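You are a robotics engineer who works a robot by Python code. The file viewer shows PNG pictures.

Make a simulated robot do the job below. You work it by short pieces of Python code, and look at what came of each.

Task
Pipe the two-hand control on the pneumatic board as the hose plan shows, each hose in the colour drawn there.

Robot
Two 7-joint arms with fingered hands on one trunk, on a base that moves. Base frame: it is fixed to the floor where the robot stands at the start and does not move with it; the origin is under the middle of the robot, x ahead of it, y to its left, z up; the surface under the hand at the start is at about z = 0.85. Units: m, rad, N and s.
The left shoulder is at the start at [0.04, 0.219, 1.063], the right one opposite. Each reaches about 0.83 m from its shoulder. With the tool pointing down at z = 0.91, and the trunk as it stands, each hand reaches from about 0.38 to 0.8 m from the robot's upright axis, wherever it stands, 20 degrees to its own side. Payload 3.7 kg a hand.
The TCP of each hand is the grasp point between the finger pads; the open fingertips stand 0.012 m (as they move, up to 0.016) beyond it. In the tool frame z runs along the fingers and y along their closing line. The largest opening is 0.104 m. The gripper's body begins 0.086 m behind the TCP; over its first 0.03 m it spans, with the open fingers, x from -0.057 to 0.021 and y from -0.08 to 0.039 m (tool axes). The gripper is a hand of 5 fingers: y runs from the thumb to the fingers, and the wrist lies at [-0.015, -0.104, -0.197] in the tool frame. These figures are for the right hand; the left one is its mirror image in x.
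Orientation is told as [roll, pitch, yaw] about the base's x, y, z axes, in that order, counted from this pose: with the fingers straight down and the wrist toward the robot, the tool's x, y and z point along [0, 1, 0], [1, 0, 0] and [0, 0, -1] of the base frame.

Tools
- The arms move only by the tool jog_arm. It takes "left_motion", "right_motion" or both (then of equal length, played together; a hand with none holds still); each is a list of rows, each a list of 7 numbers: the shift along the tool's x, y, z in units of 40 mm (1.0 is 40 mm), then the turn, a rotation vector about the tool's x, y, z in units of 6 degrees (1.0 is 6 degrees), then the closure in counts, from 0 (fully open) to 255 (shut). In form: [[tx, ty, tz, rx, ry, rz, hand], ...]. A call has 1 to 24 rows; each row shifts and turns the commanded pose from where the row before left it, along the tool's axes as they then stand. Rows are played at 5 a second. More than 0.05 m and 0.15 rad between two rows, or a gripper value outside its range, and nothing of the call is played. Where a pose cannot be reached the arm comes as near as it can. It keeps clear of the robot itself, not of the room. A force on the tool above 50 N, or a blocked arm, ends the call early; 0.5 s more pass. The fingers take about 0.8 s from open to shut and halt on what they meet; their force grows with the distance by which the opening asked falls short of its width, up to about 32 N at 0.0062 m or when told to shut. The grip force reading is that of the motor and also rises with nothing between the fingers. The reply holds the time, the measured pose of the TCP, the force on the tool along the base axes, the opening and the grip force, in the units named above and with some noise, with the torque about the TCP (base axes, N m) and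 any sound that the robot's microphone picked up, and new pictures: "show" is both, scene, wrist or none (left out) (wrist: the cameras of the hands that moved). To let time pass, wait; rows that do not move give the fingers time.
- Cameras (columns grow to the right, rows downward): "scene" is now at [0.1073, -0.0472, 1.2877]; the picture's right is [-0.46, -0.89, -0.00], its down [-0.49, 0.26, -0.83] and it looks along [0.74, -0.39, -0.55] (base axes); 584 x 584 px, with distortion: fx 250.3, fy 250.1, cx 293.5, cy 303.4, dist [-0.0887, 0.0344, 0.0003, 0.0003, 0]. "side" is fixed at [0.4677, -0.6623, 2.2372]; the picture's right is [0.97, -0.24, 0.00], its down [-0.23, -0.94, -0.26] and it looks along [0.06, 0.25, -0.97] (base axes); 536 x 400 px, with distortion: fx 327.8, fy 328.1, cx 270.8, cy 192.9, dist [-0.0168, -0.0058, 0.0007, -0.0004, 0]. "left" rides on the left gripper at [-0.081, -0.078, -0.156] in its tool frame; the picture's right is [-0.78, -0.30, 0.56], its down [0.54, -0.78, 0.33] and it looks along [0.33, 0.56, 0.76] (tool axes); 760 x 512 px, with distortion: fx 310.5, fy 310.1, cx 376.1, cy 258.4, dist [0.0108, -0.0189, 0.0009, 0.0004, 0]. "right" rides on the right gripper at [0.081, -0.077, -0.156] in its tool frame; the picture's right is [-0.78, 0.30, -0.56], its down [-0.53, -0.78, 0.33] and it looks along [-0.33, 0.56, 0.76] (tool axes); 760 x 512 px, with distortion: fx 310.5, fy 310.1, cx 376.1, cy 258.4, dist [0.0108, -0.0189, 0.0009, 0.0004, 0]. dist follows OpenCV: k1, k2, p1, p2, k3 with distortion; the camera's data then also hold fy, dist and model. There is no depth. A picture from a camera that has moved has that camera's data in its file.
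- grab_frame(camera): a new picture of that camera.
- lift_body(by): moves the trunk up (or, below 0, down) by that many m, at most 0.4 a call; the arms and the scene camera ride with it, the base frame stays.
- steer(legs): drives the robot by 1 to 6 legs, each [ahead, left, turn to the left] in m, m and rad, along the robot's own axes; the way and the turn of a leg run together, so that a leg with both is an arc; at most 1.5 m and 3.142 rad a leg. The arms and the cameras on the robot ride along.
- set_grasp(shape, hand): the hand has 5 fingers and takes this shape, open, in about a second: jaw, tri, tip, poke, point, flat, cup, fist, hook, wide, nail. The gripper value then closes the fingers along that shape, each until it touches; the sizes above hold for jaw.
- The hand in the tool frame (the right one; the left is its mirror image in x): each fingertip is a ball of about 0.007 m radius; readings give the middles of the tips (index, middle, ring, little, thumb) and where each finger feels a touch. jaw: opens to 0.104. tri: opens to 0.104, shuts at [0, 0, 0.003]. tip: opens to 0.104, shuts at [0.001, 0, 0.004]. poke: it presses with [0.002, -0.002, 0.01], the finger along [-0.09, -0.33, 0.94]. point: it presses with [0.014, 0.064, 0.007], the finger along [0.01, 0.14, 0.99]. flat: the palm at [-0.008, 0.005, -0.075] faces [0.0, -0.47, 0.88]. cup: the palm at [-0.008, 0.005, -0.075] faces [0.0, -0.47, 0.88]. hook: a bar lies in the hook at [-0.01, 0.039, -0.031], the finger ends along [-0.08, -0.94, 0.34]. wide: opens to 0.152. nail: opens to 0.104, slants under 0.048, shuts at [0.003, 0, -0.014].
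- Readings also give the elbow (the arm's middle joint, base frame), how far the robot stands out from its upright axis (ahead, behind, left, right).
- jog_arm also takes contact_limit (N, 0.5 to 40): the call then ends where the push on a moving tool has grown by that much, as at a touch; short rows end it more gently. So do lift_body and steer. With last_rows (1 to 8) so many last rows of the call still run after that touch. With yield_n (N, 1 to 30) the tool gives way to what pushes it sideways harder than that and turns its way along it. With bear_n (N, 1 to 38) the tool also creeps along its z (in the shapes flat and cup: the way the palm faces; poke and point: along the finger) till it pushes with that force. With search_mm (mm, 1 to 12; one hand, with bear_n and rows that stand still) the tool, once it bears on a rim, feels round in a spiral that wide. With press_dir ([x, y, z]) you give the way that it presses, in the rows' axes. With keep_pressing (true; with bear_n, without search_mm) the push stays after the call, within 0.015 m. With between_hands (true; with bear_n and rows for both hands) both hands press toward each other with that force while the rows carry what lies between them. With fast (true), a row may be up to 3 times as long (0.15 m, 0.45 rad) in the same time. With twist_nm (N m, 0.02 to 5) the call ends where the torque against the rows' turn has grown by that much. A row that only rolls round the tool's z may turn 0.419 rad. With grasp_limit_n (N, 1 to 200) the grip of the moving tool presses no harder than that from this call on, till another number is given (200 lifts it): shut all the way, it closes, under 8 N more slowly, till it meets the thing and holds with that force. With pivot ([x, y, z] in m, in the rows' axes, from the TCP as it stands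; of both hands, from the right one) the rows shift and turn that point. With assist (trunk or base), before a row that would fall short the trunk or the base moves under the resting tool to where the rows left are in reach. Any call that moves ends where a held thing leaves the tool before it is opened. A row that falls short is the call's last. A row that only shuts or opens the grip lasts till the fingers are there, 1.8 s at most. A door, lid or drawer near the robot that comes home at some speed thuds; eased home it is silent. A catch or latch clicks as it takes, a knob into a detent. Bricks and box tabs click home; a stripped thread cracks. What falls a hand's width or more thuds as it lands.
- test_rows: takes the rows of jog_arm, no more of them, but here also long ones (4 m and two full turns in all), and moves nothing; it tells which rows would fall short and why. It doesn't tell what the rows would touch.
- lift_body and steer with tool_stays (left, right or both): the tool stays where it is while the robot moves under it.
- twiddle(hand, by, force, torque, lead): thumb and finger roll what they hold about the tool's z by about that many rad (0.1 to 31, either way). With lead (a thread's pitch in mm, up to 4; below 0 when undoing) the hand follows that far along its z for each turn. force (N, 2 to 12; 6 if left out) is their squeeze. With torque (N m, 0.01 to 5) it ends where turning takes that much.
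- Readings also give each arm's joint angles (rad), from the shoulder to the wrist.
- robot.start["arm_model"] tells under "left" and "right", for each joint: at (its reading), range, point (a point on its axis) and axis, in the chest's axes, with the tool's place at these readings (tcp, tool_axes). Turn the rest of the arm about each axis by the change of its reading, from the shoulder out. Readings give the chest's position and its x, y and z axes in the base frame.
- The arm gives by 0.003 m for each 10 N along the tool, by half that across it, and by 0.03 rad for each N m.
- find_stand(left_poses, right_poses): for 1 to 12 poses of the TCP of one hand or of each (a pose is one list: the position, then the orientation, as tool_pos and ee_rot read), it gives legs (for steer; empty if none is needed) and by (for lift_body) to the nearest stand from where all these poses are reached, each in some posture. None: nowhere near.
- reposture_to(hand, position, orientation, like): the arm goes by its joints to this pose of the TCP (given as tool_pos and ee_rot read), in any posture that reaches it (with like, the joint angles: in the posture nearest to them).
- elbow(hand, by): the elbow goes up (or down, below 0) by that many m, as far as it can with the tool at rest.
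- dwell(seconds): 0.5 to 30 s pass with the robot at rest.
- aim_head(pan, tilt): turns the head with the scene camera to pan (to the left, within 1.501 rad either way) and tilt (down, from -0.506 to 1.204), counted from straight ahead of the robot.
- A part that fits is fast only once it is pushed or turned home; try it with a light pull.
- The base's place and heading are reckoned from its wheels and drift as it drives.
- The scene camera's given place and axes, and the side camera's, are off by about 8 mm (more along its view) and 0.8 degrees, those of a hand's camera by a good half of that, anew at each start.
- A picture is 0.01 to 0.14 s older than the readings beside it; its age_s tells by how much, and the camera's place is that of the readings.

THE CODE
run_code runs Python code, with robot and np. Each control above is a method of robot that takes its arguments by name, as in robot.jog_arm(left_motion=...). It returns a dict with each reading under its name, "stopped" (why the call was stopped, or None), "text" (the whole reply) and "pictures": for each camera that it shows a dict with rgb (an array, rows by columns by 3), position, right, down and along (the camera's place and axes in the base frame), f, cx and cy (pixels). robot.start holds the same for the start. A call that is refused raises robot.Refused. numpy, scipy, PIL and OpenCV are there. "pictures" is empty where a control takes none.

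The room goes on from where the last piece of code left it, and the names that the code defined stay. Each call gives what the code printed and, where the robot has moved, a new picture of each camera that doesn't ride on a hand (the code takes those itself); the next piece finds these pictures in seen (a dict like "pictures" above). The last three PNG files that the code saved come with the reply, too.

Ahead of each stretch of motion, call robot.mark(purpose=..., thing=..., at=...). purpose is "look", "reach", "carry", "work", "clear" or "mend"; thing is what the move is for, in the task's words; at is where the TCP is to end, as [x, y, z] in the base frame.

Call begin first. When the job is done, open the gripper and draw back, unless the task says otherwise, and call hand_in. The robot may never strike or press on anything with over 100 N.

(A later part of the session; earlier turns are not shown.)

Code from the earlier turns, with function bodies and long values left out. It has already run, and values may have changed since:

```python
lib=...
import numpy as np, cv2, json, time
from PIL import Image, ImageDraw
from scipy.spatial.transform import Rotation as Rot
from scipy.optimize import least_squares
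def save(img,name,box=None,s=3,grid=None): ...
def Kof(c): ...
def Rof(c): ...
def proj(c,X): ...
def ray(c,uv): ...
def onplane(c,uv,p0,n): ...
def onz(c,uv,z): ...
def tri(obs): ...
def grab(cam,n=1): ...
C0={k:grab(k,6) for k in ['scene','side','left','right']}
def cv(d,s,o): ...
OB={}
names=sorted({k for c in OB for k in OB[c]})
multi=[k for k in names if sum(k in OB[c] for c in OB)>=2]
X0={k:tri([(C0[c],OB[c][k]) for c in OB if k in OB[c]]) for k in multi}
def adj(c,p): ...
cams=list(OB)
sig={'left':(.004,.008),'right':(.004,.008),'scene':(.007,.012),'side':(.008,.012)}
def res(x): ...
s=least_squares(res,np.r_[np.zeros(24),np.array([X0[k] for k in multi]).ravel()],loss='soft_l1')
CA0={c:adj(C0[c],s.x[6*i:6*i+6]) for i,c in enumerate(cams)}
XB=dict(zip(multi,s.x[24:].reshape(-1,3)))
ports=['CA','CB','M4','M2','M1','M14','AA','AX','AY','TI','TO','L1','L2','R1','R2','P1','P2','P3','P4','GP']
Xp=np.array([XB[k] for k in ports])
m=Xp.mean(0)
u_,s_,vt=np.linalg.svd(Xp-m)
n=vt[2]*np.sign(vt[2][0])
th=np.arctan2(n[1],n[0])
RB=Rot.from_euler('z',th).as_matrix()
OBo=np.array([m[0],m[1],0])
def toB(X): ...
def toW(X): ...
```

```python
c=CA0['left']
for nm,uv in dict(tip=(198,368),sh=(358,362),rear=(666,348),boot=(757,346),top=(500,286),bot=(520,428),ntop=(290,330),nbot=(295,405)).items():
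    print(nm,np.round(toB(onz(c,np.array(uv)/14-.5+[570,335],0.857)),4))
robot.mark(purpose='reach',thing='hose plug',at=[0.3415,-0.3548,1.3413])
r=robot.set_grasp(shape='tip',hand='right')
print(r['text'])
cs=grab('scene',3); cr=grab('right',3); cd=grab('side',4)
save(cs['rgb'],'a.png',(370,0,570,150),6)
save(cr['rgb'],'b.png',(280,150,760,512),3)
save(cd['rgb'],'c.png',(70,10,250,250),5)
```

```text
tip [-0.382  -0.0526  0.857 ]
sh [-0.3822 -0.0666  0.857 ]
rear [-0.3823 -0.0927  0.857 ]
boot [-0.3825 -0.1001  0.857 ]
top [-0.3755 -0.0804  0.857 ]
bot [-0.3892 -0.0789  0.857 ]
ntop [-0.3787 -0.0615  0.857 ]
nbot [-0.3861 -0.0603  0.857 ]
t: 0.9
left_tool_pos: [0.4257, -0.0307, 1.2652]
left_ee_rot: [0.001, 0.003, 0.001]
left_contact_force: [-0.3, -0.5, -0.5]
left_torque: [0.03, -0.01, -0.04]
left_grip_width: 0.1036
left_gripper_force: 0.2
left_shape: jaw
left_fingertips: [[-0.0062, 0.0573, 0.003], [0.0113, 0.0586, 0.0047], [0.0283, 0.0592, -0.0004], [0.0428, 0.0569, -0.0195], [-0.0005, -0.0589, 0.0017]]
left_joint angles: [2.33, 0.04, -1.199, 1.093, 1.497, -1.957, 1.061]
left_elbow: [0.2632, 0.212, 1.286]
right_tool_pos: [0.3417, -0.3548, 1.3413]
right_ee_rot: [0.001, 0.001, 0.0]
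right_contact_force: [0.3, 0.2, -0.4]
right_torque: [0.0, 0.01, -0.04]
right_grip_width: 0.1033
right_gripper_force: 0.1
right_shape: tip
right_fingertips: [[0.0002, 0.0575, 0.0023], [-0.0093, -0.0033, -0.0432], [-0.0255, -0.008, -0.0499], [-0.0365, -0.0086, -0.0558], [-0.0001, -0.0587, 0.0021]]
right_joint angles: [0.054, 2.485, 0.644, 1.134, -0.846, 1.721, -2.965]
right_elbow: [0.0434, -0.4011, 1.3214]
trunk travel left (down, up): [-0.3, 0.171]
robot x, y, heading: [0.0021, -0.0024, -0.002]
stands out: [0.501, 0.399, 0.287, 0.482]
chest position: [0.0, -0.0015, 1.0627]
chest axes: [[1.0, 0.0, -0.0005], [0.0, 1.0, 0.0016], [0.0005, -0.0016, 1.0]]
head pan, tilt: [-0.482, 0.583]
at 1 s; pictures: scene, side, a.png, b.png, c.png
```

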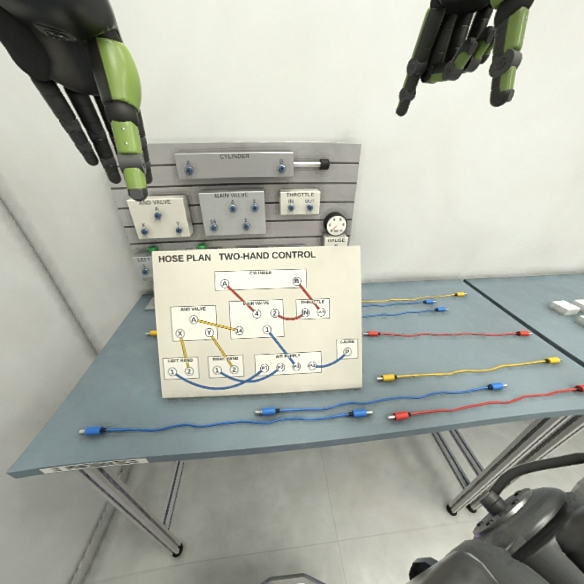

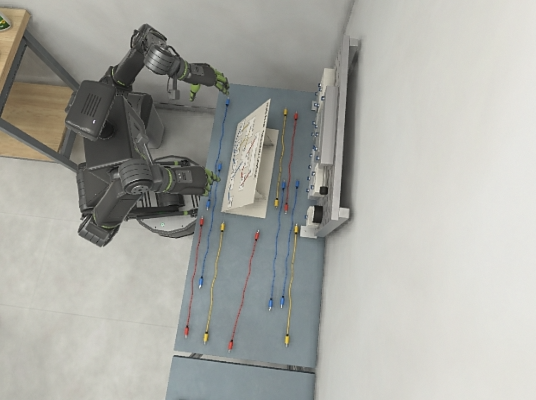

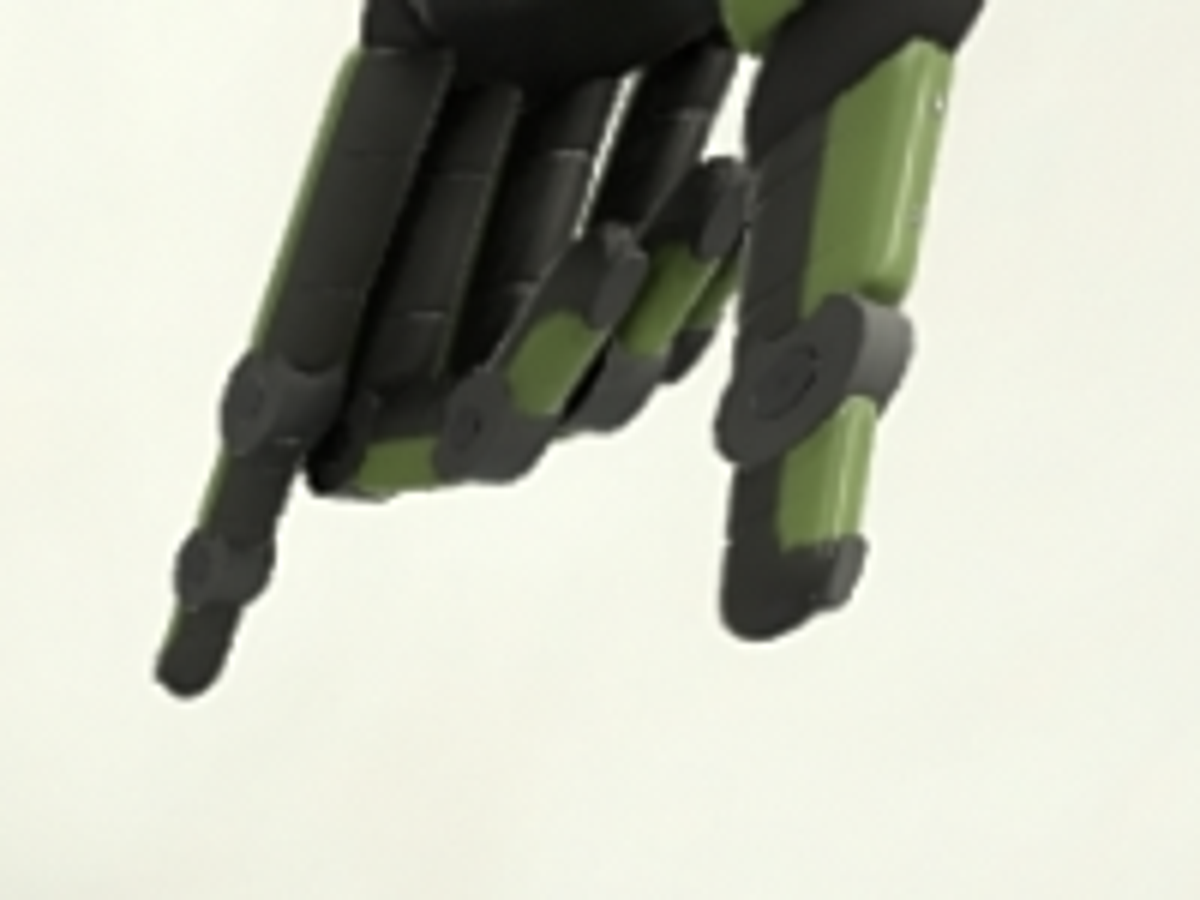

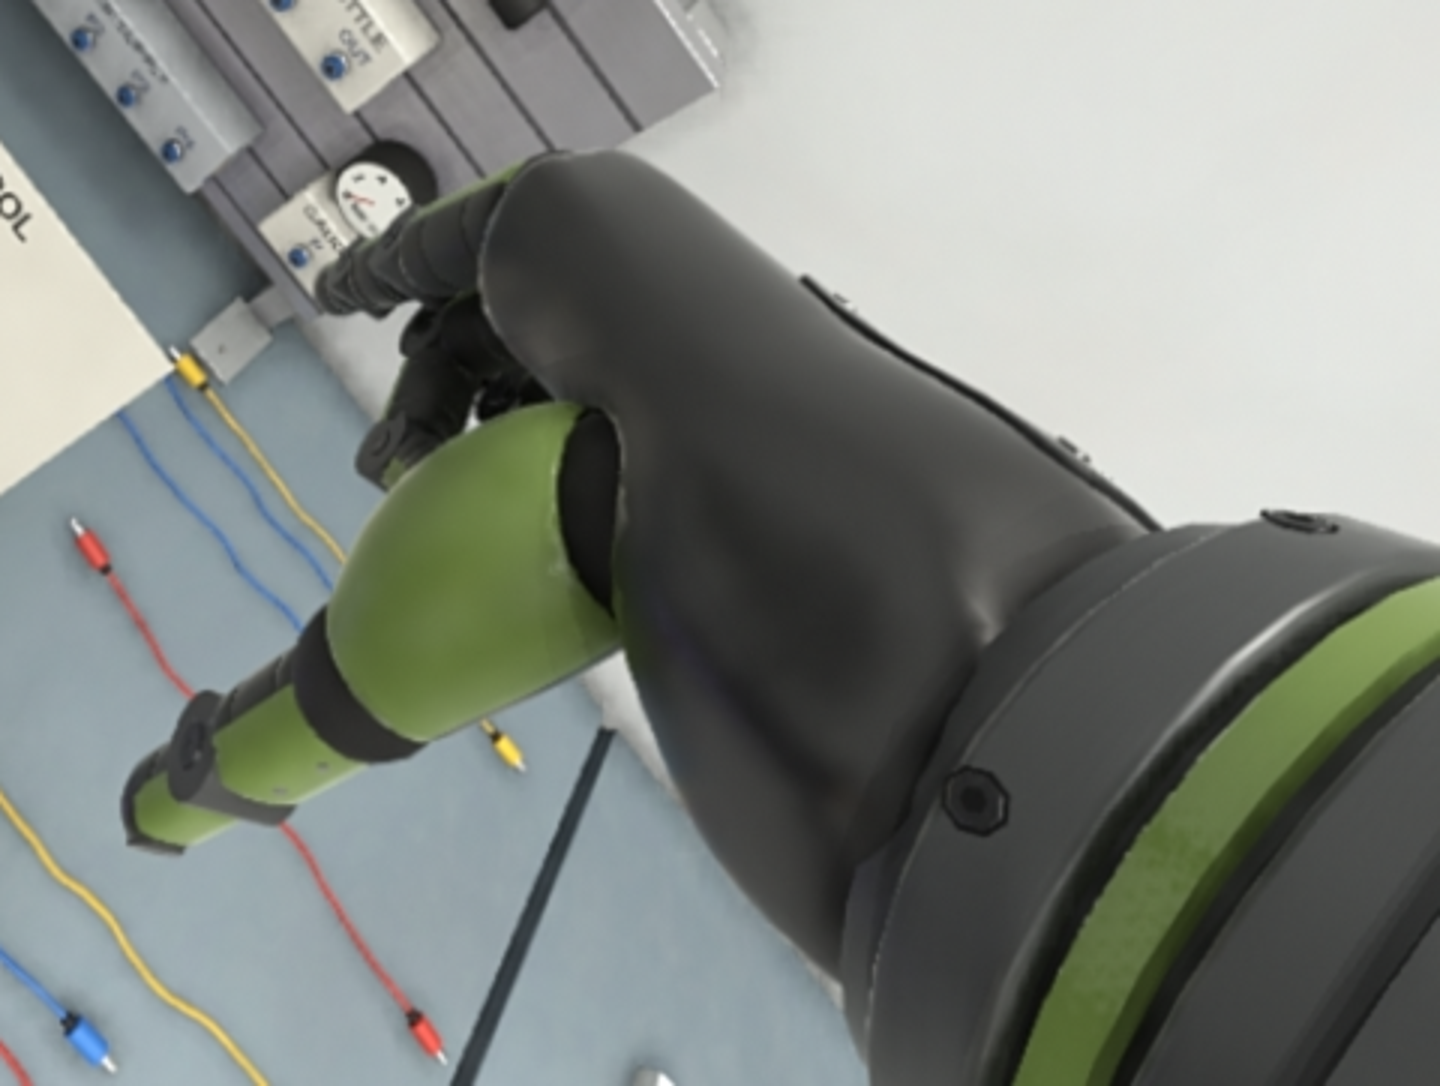

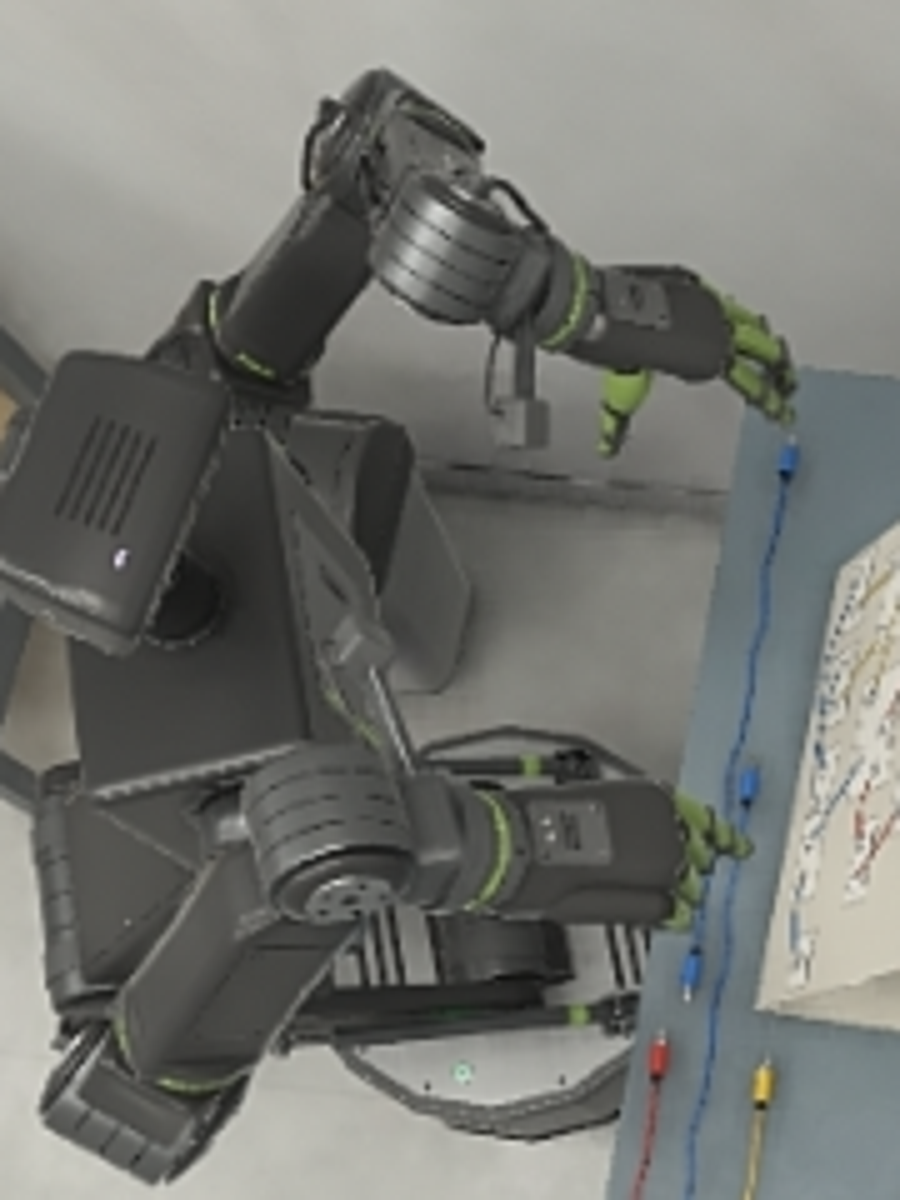

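```python
c=CA0['side']
for nm,uv in dict(wall1=(430/5+70,470/5+10),wall2=(720/5+70,505/5+10),shelf1=(78,160),shelf2=(20,158),baseR=(530/5+70,1135/5+10),baseL=(520/5+70,728/5+10)).items():
    print(nm,np.round(toB(onz(c,uv,0.0)),3),np.round(toB(onz(c,uv,0.2)),3))
c=CA0['scene']
for nm,uv in dict(legFL=(443,1385),legFR1=(1130,1285),legFR2=(1180,1278),wallfl=(185,1455),wallfl2=(300,1240)).items():
    print(nm,np.round(toB(onz(c,np.array(uv)/2.5-.5,0.0)),3))
c=CA0['left']
for nm,uv in dict(wallfl=(858,1020),wallfl2=(855,880)).items():
    print(nm,np.round(toB(onz(c,np.array(uv)/2-.5,0.0)),3))
print('board TL',toB(onplane(CA0['left'],np.array([445,102])/2-.5,toW([0.055,0,0]),RB[:,0])))
for nm,uv in dict(blockTL=(535,307),blockTR=(997,98),blockBL=(566,384),blockBR=(995,203)).items():
    print(nm,np.round(toB(tri([(CA0['left'],np.array(uv)/3-.5+[300,0]),(CA0['right'],np.array(dict(blockTL=(492,474),blockTR=(750,800),blockBL=(448,551),blockBR=(690,857))[nm])/4-.5+[170,0])])),4))
print('button',toB(tri([(CA0['left'],np.array([366,340])/3-.5+[300,0]),(CA0['right'],np.array([408,290])/4-.5+[170,0])])))
print('button',toB(tri([(CA0['left'],np.array([178,438])/3-.5+[300,0]),(CA0['right'],np.array([221,54])/4-.5+[170,0])])))
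print(robot.test_rows(right_motion=[[0,0,3,0,0,0,0]]))
save(cd['rgb'],'a.png',None,3,20)
save(cd['rgb'],'b.png',(110,120,240,210),10,10)
save(cd['rgb'],'c.png',(110,10,240,120),10,10)
```

```text
wall1 [-1.114  0.638  0.   ] [-1.023  0.534  0.2  ]
wall2 [-0.665  0.632  0.   ] [-0.615  0.528  0.2  ]
shelf1 [-1.586  0.127  0.   ] [-1.454  0.069  0.2  ]
shelf2 [-2.019  0.093  0.   ] [-1.848  0.037  0.2  ]
baseR [-0.769 -0.337  0.   ] [-0.71  -0.354  0.2  ]
baseL [-0.896  0.243  0.   ] [-0.825  0.174  0.2  ]
legFL [-0.402  0.314  0.   ]
legFR1 [-0.401 -0.808  0.   ]
legFR2 [-0.402 -0.9    0.   ]
wallfl [-0.419  0.647  0.   ]
wallfl2 [-0.19   0.619  0.   ]
wallfl [-0.867  0.631  0.   ]
wallfl2 [-0.616  0.62   0.   ]
board TL [0.055      0.30101722 1.29432806]
blockTL [ 8.9000e-03 -9.0000e-04  1.0268e+00]
blockTR [ 0.0114 -0.205   1.024 ]
blockBL [8.200e-03 3.000e-04 9.641e-01]
blockBR [ 0.0077 -0.2059  0.9649]
button [0.02631676 0.09064213 1.04258439]
button [0.02699903 0.22960983 1.04011094]
{'stopped': None, 'text': 'every row is in reach\nright fingertips at the last pose, as now bent (base frame): [[0.398, -0.354, 1.219], [0.337, -0.363, 1.265], [0.332, -0.379, 1.272], [0.331, -0.39, 1.278], [0.281, -0.354, 1.22]]', 'every row is in reach': '', 'right fingertips at the last pose, as now bent (base frame)': [[0.398, -0.354, 1.219], [0.337, -0.363, 1.265], [0.332, -0.379, 1.272], [0.331, -0.39, 1.278], [0.281, -0.354, 1.22]], 'pictures': {}}
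at 1 s; pictures: scene, side, a.png, b.png, c.png
```

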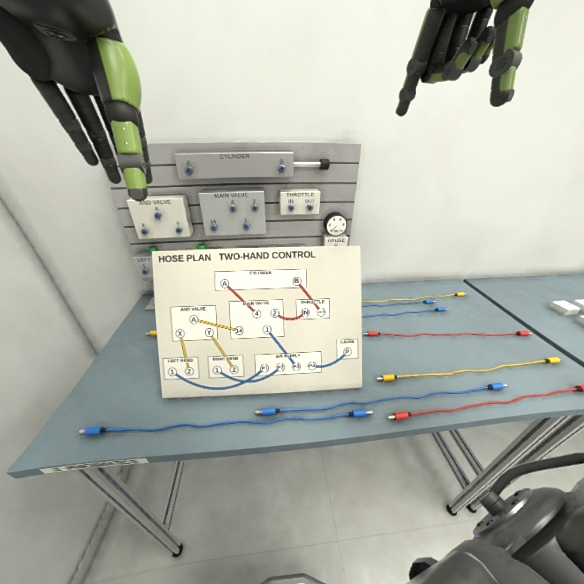

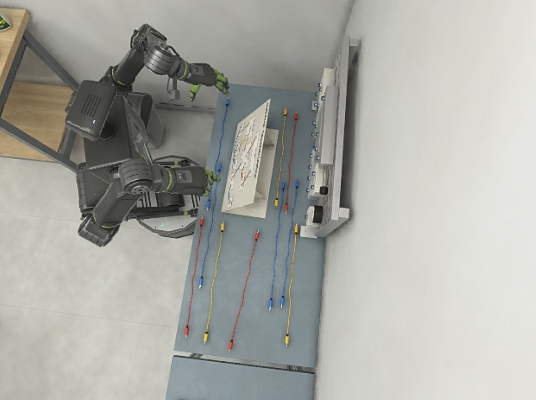

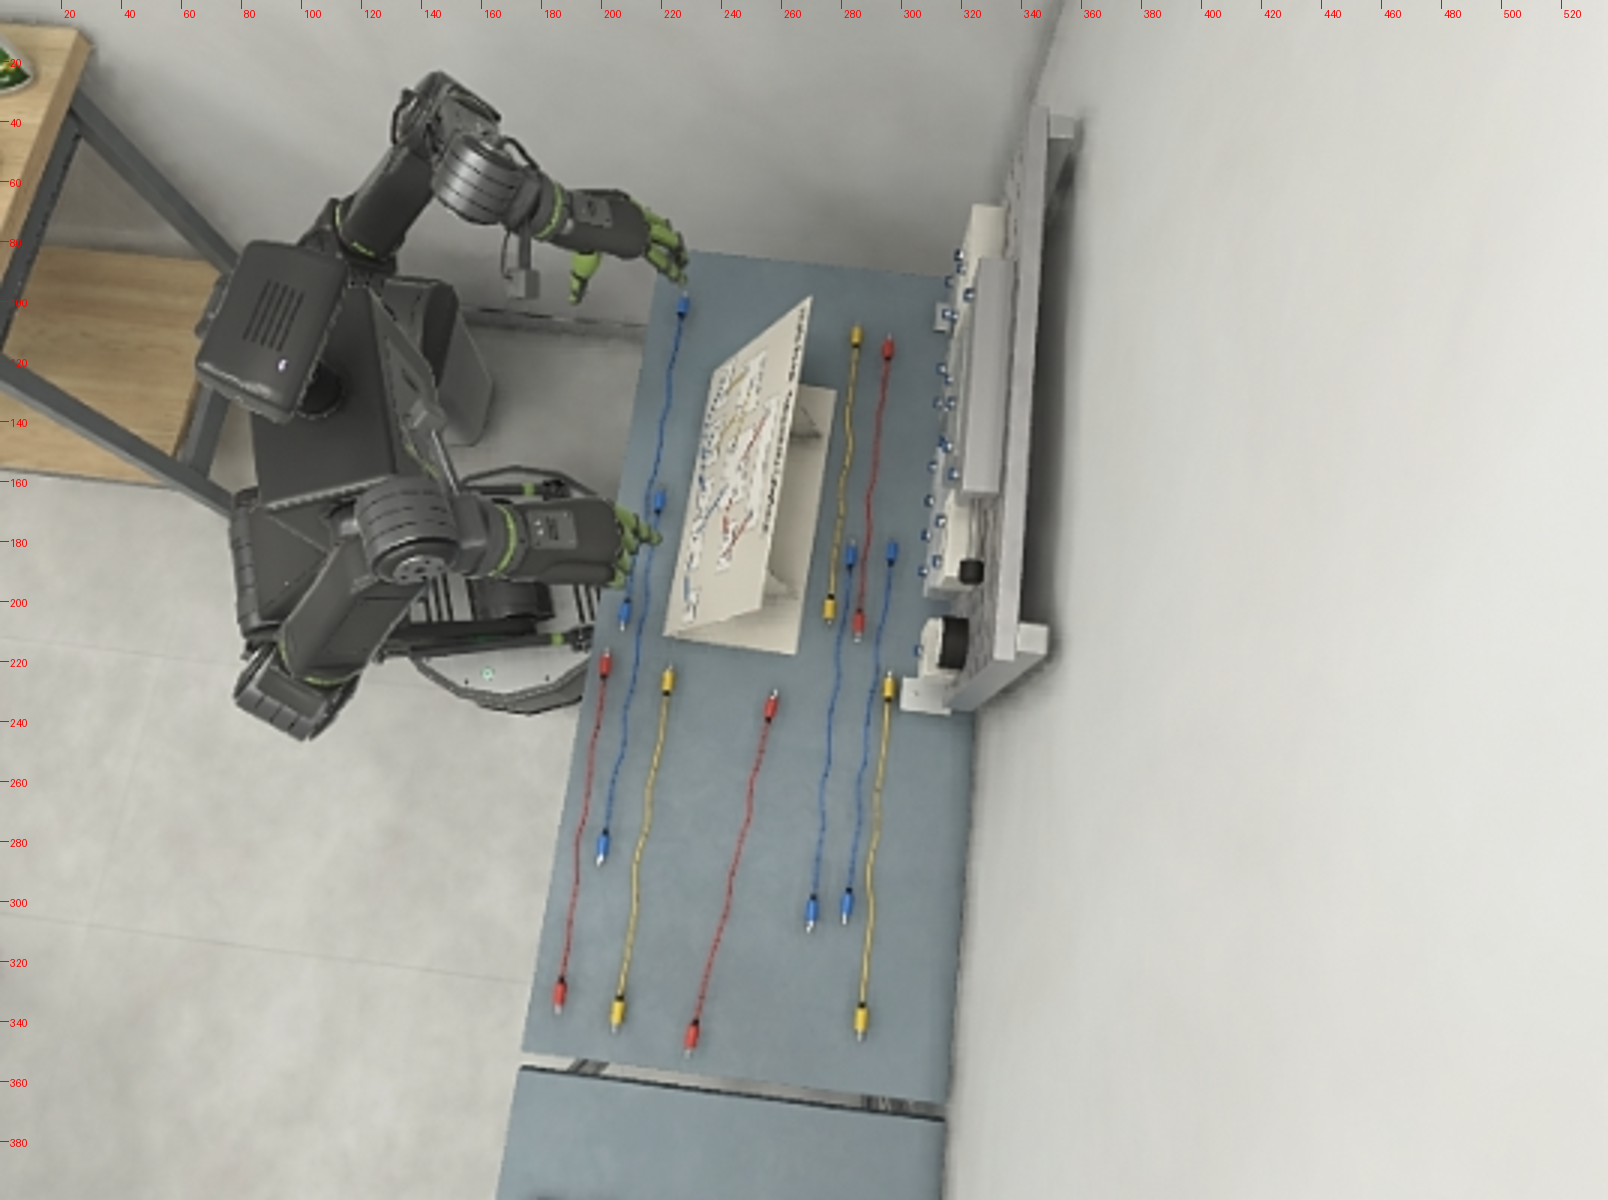

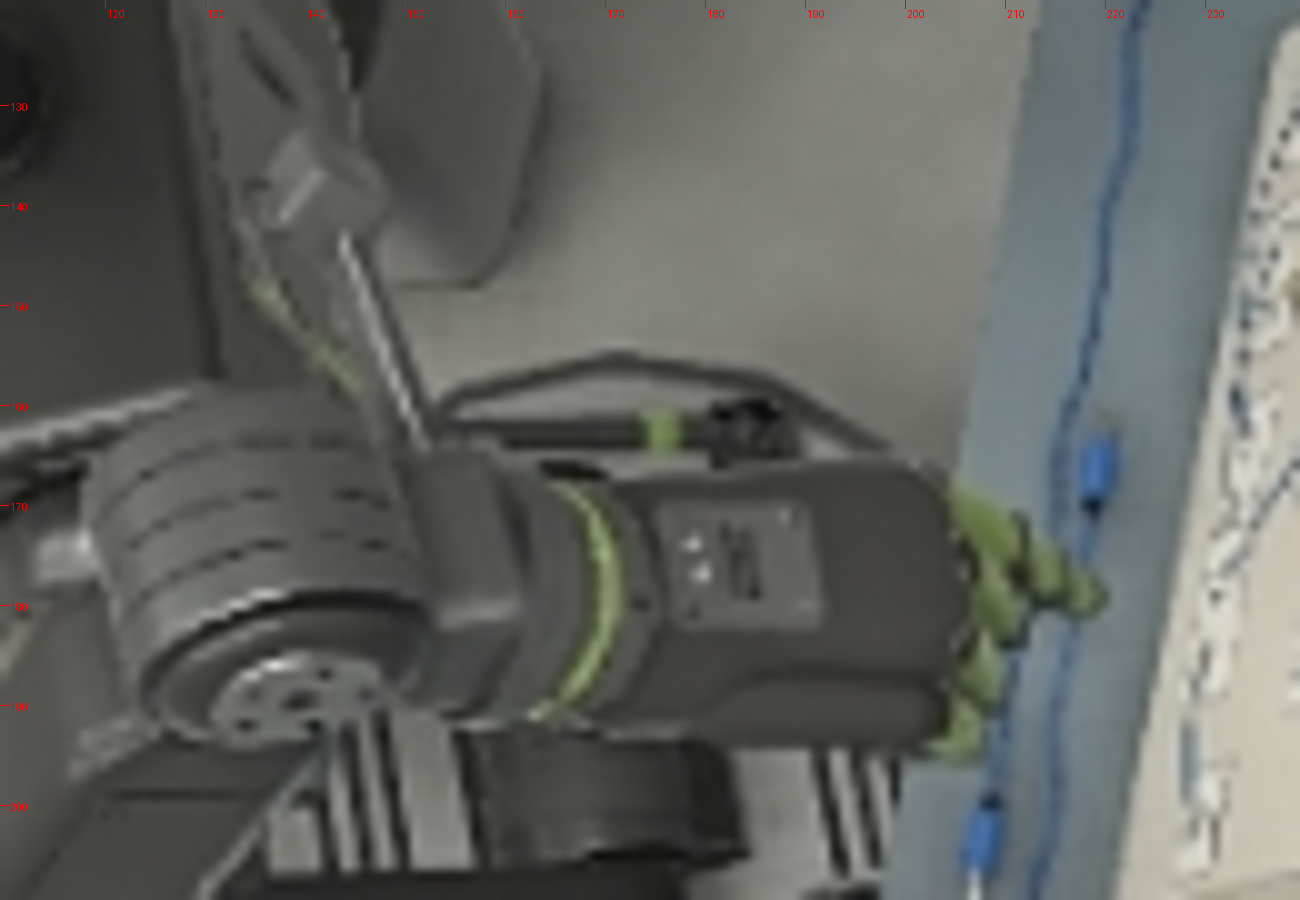

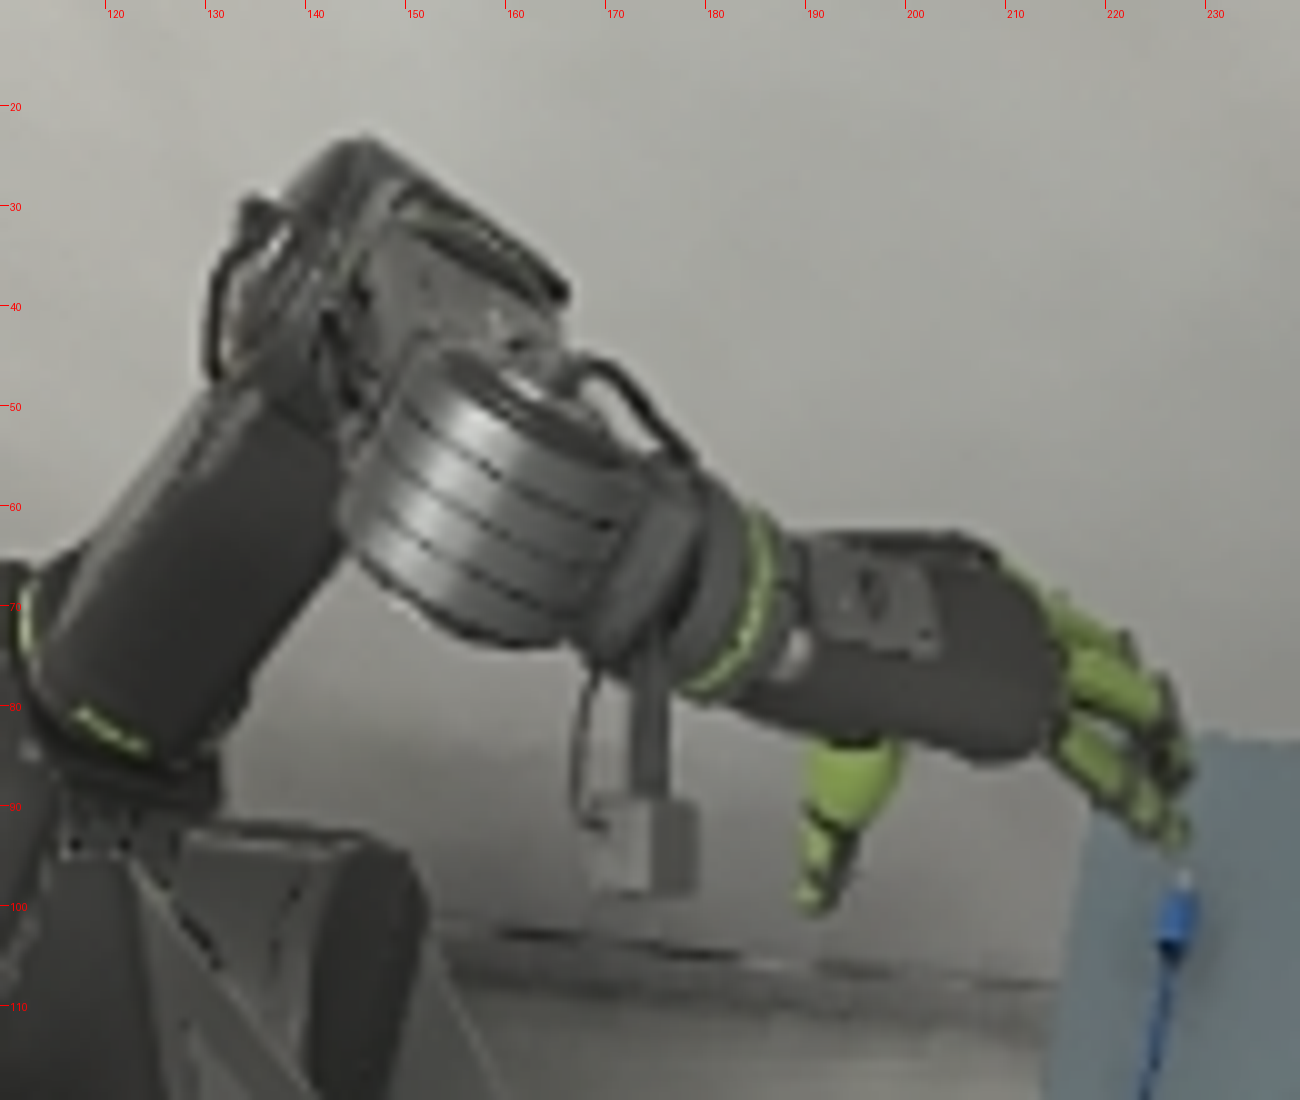

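```python
lib2='''
AM=robot.start['arm_model']
R0=np.array([[0,1,0],[1,0,0],[0,0,-1.]]).T
def rotm(ax,a):
    x,y,z=ax; c=np.cos(a); s=np.sin(a); C=1-c
    return np.array([[c+x*x*C,x*y*C-z*s,x*z*C+y*s],[y*x*C+z*s,c+y*y*C,y*z*C-x*s],[z*x*C-y*s,z*y*C+x*s,c+z*z*C]])
def orth(R):
    u,_,vt=np.linalg.svd(R); return u@vt
MD={}
for h in AM:
    m=AM[h]; ax=np.array(m['axis']); ax/=np.linalg.norm(ax,axis=1)[:,None]
    MD[h]=dict(q0=np.array(m['at']),rng=np.array(m['range']),pt=np.array(m['point']),ax=ax,tcp=np.array(m['tcp']),Rt=orth(np.array(m['tool_axes']).T))
def fk(h,q):
    m=MD[h]; R=np.eye(3); t=np.zeros(3); P=[];A=[]
    for i in range(7):
        P.append(R@m['pt'][i]+t); A.append(R@m['ax'][i])
        Ri=rotm(m['ax'][i],q[i]-m['q0'][i]); t=t+R@(m['pt'][i]-Ri@m['pt'][i]); R=R@Ri
    return R@m['tcp']+t,R@m['Rt'],np.array(P),np.array(A)
def rv(R): return Rot.from_matrix(R).as_rotvec()
def ik(h,p,R,q,iters=60,null=None):
    q=np.array(q,float); rng=MD[h]['rng']
    for it in range(iters):
        pp,RR,P,A=fk(h,q); e=np.r_[p-pp,0.3*rv(R@RR.T)]
        if np.linalg.norm(e)<2e-4: break
        J=np.r_[np.cross(A,pp-P).T,0.3*A.T]; W=np.ones(7)
        for k in range(3):
            Jw=J*W; dq=W*(Jw.T@np.linalg.solve(Jw@Jw.T+1e-4*np.eye(6),e))
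            dq*=min(1,0.3/(np.abs(dq).max()+1e-9))
            bad=((q+dq<rng[:,0]+.02)&(dq<0))|((q+dq>rng[:,1]-.02)&(dq>0))
            if not bad.any(): break
            W[bad]=0
        q=np.clip(q+dq,rng[:,0]+.02,rng[:,1]-.02)
    return q,np.linalg.norm(e)
SG={'right':1,'left':-1}
def nrm(v): v=np.array(v,float); return v/np.linalg.norm(v)
def ptool(h,a):   # plug direction in tool axes; a in deg from the index side toward z (30: index forward, 130: little finger forward)
    a=np.radians(a); return np.array([SG[h]*np.cos(a),0,np.sin(a)])
def Rgrip(h,a,p,back):  # tool axes with plug along p and the hand (-z) toward 'back'
    pt=ptool(h,a); bt=nrm(np.array([0,0,-1.])+pt*pt[2]); p=nrm(p); b=nrm(np.array(back,float)-p*(p@np.array(back,float)))
    return np.c_[p,b,np.cross(p,b)]@np.c_[pt,bt,np.cross(pt,bt)].T
def Rins(h,a,roll):  # roll in deg toward the hand's own side
    r=np.radians(roll); return Rgrip(h,a,[1,0,0],[0,-SG[h]*np.sin(r),np.cos(r)])
def handsph(h,w=0.016):
    S=[]
    def cap(a,b,r,n=4):
        for t in np.linspace(0,1,n): S.append(list(np.array(a)*(1-t)+np.array(b)*t)+[r])
    y=w/2+.007
    cap([0,y,.003],[.006,y*.4+.025,-.03],.008);cap([.006,y*.4+.025,-.03],[.01,.025,-.075],.011)
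    cap([0,-y,.003],[.002,-y*.6-.018,-.03],.009);cap([.002,-y*.6-.018,-.03],[.005,-.03,-.085],.014)
    for x,z in [(-.01,-.022),(-.027,-.028),(-.043,-.037)]:
        cap([x,.005,z],[x,.032,z],.009,3); cap([x,.032,z],[x-.003,.025,-.075],.009,3)
    for x in (.003,-.018,-.04): cap([x,.02,-.08],[x*.6-.007,-.04,-.12],.02)
    cap([-.015,-.045,-.118],[-.015,-.07,-.152],.034,3); cap([-.015,-.07,-.152],[-.015,-.104,-.197],.04,3)
    cap([0.0,-.07,-.155],[.085,-.083,-.165],.007,5); S.append([.085,-.083,-.165,.02])
    S=np.array(S); S[:,0]*=SG[h]; return S
def armsph(h,q):
    p,R,P,A=fk(h,q); S=[]
    for t in np.linspace(0,1,7): S.append(list(P[1]*(1-t)+P[3]*t)+[.06])
    for t in np.linspace(0,1,9): S.append(list(P[3]*(1-t)+P[5]*t)+[.055-.008*t])
    for s in (-1,1): S.append(list(P[5]+s*.02*A[5])+[.046])
    H=handsph(h); H=np.c_[H[:,:3]@R.T+p,H[:,3]]
    return np.r_[np.array(S),H]
def dbox(X,lo,hi):
    d=np.maximum(np.array(lo)-X,X-np.array(hi)); return np.linalg.norm(np.maximum(d,0),axis=1)+np.minimum(d.max(1),0)
c0=np.array([-.3322,.1392,.853]); ce1=nrm(np.array([-.3434,-.2788,.853])-c0); ce2=nrm(np.array([-.1819,.135,1.112])-c0); ce2=nrm(ce2-ce1*(ce1@ce2)); CRm=np.c_[ce1,ce2,np.cross(ce1,ce2)]
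def envd(S):
    X=S[:,:3]; r=S[:,3]; Y=(X-c0)@CRm
    sn=np.sign(CRm[0,2])
    return dict(card=(dbox(Y,[0,0,min(0,.004*sn)],[.419,.301,max(0,.004*sn)])-r).min(),
      gus=min((dbox(X,[-.3,-.23,.85],[-.17,-.2,.97])-r).min(),(dbox(X,[-.3,.05,.85],[-.17,.08,.97])-r).min()),
      board=min((dbox(X,[.008,-.33,.96],[.1,.29,1.28])-r).min(),(dbox(X,[.045,-.345,.85],[.1,.305,1.3])-r).min()),
      table=(dbox(X,[-.45,-2,.82],[.12,.345,.85])-r).min(), wall=min((.62-X[:,1]-r).min(),(.115-X[:,0]-r).min()))
def chestB(st):  # stand (x,y,yaw,z) in board frame
    return np.array([st[0],st[1],st[3]]),rotm([0,0,1],st[2])
def sphB(h,q,st):
    t,Rc=chestB(st); S=armsph(h,q); S[:,:3]=S[:,:3]@Rc.T+t; return S
def ikB(h,p,R,q,st,**k):
    t,Rc=chestB(st); return ik(h,Rc.T@(np.array(p)-t),Rc.T@R,q,**k)
def family(h,p,R,st,n=25,seed=0):
    rs=np.random.RandomState(seed); out=[]; rng=MD[h]['rng']
    for i in range(n):
        q=rs.uniform(rng[:,0],rng[:,1]); q[0]=rs.uniform(-.3,1.8); q[1]=rs.uniform(.1,1.8); q[2]=rs.uniform(-1.2,1.2); q[3]=rs.uniform(.5,2)
        q,e=ikB(h,p,R,q,st)
        if e<1e-3:
            S=sphB(h,q,st); d=envd(S); out.append((q,S[6,:3],d))
    return out
'''
open('lib2.py','w').write(lib2); exec(lib2)
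PB={k:toB(XB[k]) for k in XB}
for k in ports: PB[k][0]=0
np.set_printoptions(precision=3,suppress=True,linewidth=200)
print(handsph('right')[-1], fk('right',MD['right']['q0'])[1])
st=(-.69,-.05,0,1.233)
for h,k in [('left','L1'),('right','P1'),('left','R1'),('right','GP')]:
    for roll in (15,32,45):
        F=family(h,PB[k]+[-.04,0,0],Rins(h,30,roll),st)
        F.sort(key=lambda f:f[1][2])
        print(h,k,roll,len(F))
        for q,e,d in F[::max(1,len(F)//4)]: print('   ',q.round(2),e,{a:round(b,3) for a,b in d.items()})
```

```text
-0.35 -0.31  0.98 -0.25 -1.67  2.27] [-0.397 -0.153  1.08 ] {'card': np.float64(-0.0), 'gus': np.float64(0.094), 'board': np.float64(0.037), 'table': np.float64(0.117), 'wall': np.float64(0.144)}
    [ 1.12 -0.11 -0.85  0.98 -2.79  1.65 -0.55] [-0.362 -0.219  1.11 ] {'card': np.float64(0.002), 'gus': np.float64(0.093), 'board': np.float64(0.037), 'table': np.float64(0.117), 'wall': np.float64(0.144)}
    [ 1.24 -0.03 -1.12  0.98 -2.52  1.59 -0.42] [-0.349 -0.24   1.139] {'card': np.float64(0.008), 'gus': np.float64(0.108), 'board': np.float64(0.037), 'table': np.float64(0.117), 'wall': np.float64(0.144)}
    [ 1.88 -0.19 -2.51  0.98  2.   -0.9   2.91] [-0.351 -0.194  1.312] {'card': np.float64(0.014), 'gus': np.float64(0.108), 'board': np.float64(0.037), 'table': np.float64(0.117), 'wall': np.float64(0.144)}
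right P1 45 16
    [ 0.89 -0.34 -0.17  1.11 -0.15 -1.63  2.24] [-0.407 -0.16   1.061] {'card': np.float64(-0.006), 'gus': np.float64(0.085), 'board': np.float64(0.037), 'table': np.float64(0.111), 'wall': np.float64(0.144)}
    [ 0.88 -0.36 -0.13  1.11 -0.19 -1.62  2.21] [-0.409 -0.154  1.061] {'card': np.float64(-0.005), 'gus': np.float64(0.089), 'board': np.float64(0.037), 'table': np.float64(0.111), 'wall': np.float64(0.144)}
    [ 1.03 -0.04 -0.72  1.11 -2.72  1.58 -0.55] [-0.371 -0.242  1.084] {'card': np.float64(-0.006), 'gus': np.float64(0.075), 'board': np.float64(0.037), 'table': np.float64(0.111), 'wall': np.float64(0.144)}
    [ 1.31  0.14 -1.31  1.11  0.95 -1.35  2.87] [-0.343 -0.291  1.158] {'card': np.float64(0.009), 'gus': np.float64(0.108), 'board': np.float64(0.037), 'table': np.float64(0.111), 'wall': np.float64(0.144)}
left R1 15 18
    [ 0.83 -0.16 -0.15  1.27 -0.51 -1.74  1.85] [-0.407  0.117  1.037] {'card': np.float64(-0.009), 'gus': np.float64(0.058), 'board': np.float64(0.037), 'table': np.float64(0.121), 'wall': np.float64(0.144)}
    [ 0.82 -0.33  0.1   1.27  2.38  1.63 -1.45] [-0.416  0.069  1.044] {'card': np.float64(-0.007), 'gus': np.float64(0.064), 'board': np.float64(0.037), 'table': np.float64(0.121), 'wall': np.float64(0.144)}
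    [ 0.83 -0.37  0.15  1.27 -0.81 -1.6   1.67] [-0.418  0.06   1.047] {'card': np.float64(-0.007), 'gus': np.float64(0.066), 'board': np.float64(0.037), 'table': np.float64(0.121), 'wall': np.float64(0.144)}
    [ 1.14  0.31 -1.04  1.27 -2.7   1.76 -0.67] [-0.367  0.252  1.115] {'card': np.float64(0.0), 'gus': np.float64(0.082), 'board': np.float64(0.037), 'table': np.float64(0.121), 'wall': np.float64(0.144)}
    [ 1.51  0.39 -1.69  1.27  0.96 -1.51  2.76] [-0.35   0.272  1.213] {'card': np.float64(0.003), 'gus': np.float64(0.082), 'board': np.float64(0.037), 'table': np.float64(0.121), 'wall': np.float64(0.144)}
left R1 32 18
    [ 0.82 -0.16  0.03  1.33 -0.31 -1.74  1.82] [-0.407  0.122  1.035] {'card': np.float64(-0.004), 'gus': np.float64(0.064), 'board': np.float64(0.037), 'table': np.float64(0.117), 'wall': np.float64(0.144)}
    [ 0.84 -0.3   0.24  1.33  2.62  1.67 -1.47] [-0.411  0.08   1.046] {'card': np.float64(-0.002), 'gus': np.float64(0.066), 'board': np.float64(0.037), 'table': np.float64(0.117), 'wall': np.float64(0.144)}
    [ 0.87 -0.38  0.35  1.33 -0.62 -1.63  1.61] [-0.412  0.06   1.055] {'card': np.float64(0.0), 'gus': np.float64(0.072), 'board': np.float64(0.037), 'table': np.float64(0.117), 'wall': np.float64(0.144)}
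    [ 1.09  0.42 -0.92  1.33 -2.49  1.61 -0.64] [-0.382  0.285  1.108] {'card': np.float64(0.009), 'gus': np.float64(0.082), 'board': np.float64(0.037), 'table': np.float64(0.117), 'wall': np.float64(0.144)}
    [ 1.67  0.5  -1.93  1.33  1.3  -1.14  2.82] [-0.363  0.305  1.256] {'card': np.float64(0.012), 'gus': np.float64(0.082), 'board': np.float64(0.037), 'table': np.float64(0.117), 'wall': np.float64(0.144)}
left R1 45 19
    [ 0.84 -0.22  0.27  1.34 -0.25 -1.72  1.73] [-0.407  0.106  1.04 ] {'card': np.float64(-0.003), 'gus': np.float64(0.065), 'board': np.float64(0.037), 'table': np.float64(0.111), 'wall': np.float64(0.144)}
    [ 0.86 -0.29  0.37  1.34  2.8   1.7  -1.48] [-0.406  0.088  1.048] {'card': np.float64(-0.003), 'gus': np.float64(0.067), 'board': np.float64(0.037), 'table': np.float64(0.111), 'wall': np.float64(0.144)}
    [ 0.88 -0.33  0.43  1.34 -0.41 -1.68  1.62] [-0.406  0.077  1.054] {'card': np.float64(-0.003), 'gus': np.float64(0.07), 'board': np.float64(0.037), 'table': np.float64(0.111), 'wall': np.float64(0.144)}
    [ 1.05  0.49 -0.86  1.34 -2.31  1.48 -0.64] [-0.395  0.307  1.102] {'card': np.float64(0.015), 'gus': np.float64(0.082), 'board': np.float64(0.037), 'table': np.float64(0.111), 'wall': np.float64(0.144)}
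    [ 1.46  0.62 -1.57  1.34 -1.89  1.14 -0.43] [-0.383  0.339  1.202] {'card': np.float64(0.014), 'gus': np.float64(0.082), 'board': np.float64(0.037), 'table': np.float64(0.111), 'wall': np.float64(0.144)}
right GP 15 18
    [ 0.87 -0.09 -0.    1.35  2.64  1.76 -1.49] [-0.396 -0.24   1.045] {'card': np.float64(0.009), 'gus': np.float64(0.062), 'board': np.float64(0.037), 'table': np.float64(0.135), 'wall': np.float64(0.144)}
    [ 0.89 -0.27  0.25  1.35 -0.76 -1.65  1.49] [-0.4   -0.188  1.056] {'card': np.float64(0.012), 'gus': np.float64(0.071), 'board': np.float64(0.037), 'table': np.float64(0.146), 'wall': np.float64(0.144)}
    [ 0.93 -0.38  0.41  1.35 -0.9  -1.56  1.41] [-0.401 -0.158  1.07 ] {'card': np.float64(0.015), 'gus': np.float64(0.086), 'board': np.float64(0.037), 'table': np.float64(0.158), 'wall': np.float64(0.144)}
    [ 1.16  0.48 -0.96  1.35 -2.65  1.77 -0.79] [-0.381 -0.399  1.13 ] {'card': np.float64(0.027), 'gus': np.float64(0.109), 'board': np.float64(0.037), 'table': np.float64(0.158), 'wall': np.float64(0.144)}
    [ 1.7   0.55 -1.88  1.35  1.12 -1.39  2.7 ] [-0.372 -0.417  1.265] {'card': np.float64(0.037), 'gus': np.float64(0.109), 'board': np.float64(0.037), 'table': np.float64(0.158), 'wall': np.float64(0.144)}
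right GP 32 18
    [ 0.89 -0.01  0.09  1.36 -0.2  -1.82  1.72] [-0.392 -0.266  1.049] {'card': np.float64(0.014), 'gus': np.float64(0.067), 'board': np.float64(0.037), 'table': np.float64(0.139), 'wall': np.float64(0.144)}
    [ 0.97 -0.29  0.48  1.36 -0.62 -1.69  1.43] [-0.388 -0.186  1.075] {'card': np.float64(0.02), 'gus': np.float64(0.078), 'board': np.float64(0.037), 'table': np.float64(0.154), 'wall': np.float64(0.144)}
    [ 1.02 -0.37  0.62  1.36 -0.74 -1.63  1.35] [-0.386 -0.165  1.091] {'card': np.float64(0.024), 'gus': np.float64(0.092), 'board': np.float64(0.037), 'table': np.float64(0.154), 'wall': np.float64(0.144)}
    [ 1.13  0.57 -0.86  1.36 -2.4   1.63 -0.76] [-0.396 -0.425  1.128] {'card': np.float64(0.041), 'gus': np.float64(0.109), 'board': np.float64(0.037), 'table': np.float64(0.154), 'wall': np.float64(0.144)}
    [ 1.81  0.64 -2.03  1.36  1.42 -1.09  2.66] [-0.391 -0.443  1.288] {'card': np.float64(0.041), 'gus': np.float64(0.109), 'board': np.float64(0.037), 'table': np.float64(0.154), 'wall': np.float64(0.144)}
right GP 45 19
    [ 0.89  0.25 -0.12  1.34 -2.79  1.78 -1.13] [-0.399 -0.344  1.055] {'card': np.float64(0.032), 'gus': np.float64(0.109), 'board': np.float64(0.038), 'table': np.float64(0.145), 'wall': np.float64(0.144)}
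    [ 1.   -0.24  0.58  1.34 -0.44 -1.76  1.45] [-0.38  -0.203  1.08 ] {'card': np.float64(0.017), 'gus': np.float64(0.076), 'board': np.float64(0.038), 'table': np.float64(0.148), 'wall': np.float64(0.144)}
    [ 0.96  0.49 -0.49  1.34  0.71 -1.65  2.24] [-0.406 -0.408  1.087] {'card': np.float64(0.049), 'gus': np.float64(0.109), 'board': np.float64(0.038), 'table': np.float64(0.148), 'wall': np.float64(0.144)}
    [ 1.08  0.62 -0.78  1.34 -2.21  1.51 -0.78] [-0.409 -0.441  1.123] {'card': np.float64(0.049), 'gus': np.float64(0.109), 'board': np.float64(0.038), 'table': np.float64(0.148), 'wall': np.float64(0.144)}
    [ 1.34  0.75 -1.26  1.34  1.21 -1.29  2.49] [-0.41  -0.469  1.184] {'card': np.float64(0.049), 'gus': np.float64(0.109), 'board': np.float64(0.038), 'table': np.float64(0.148), 'wall': np.float64(0.144)}
at 1 s; pictures: none, as the robot has not moved
```

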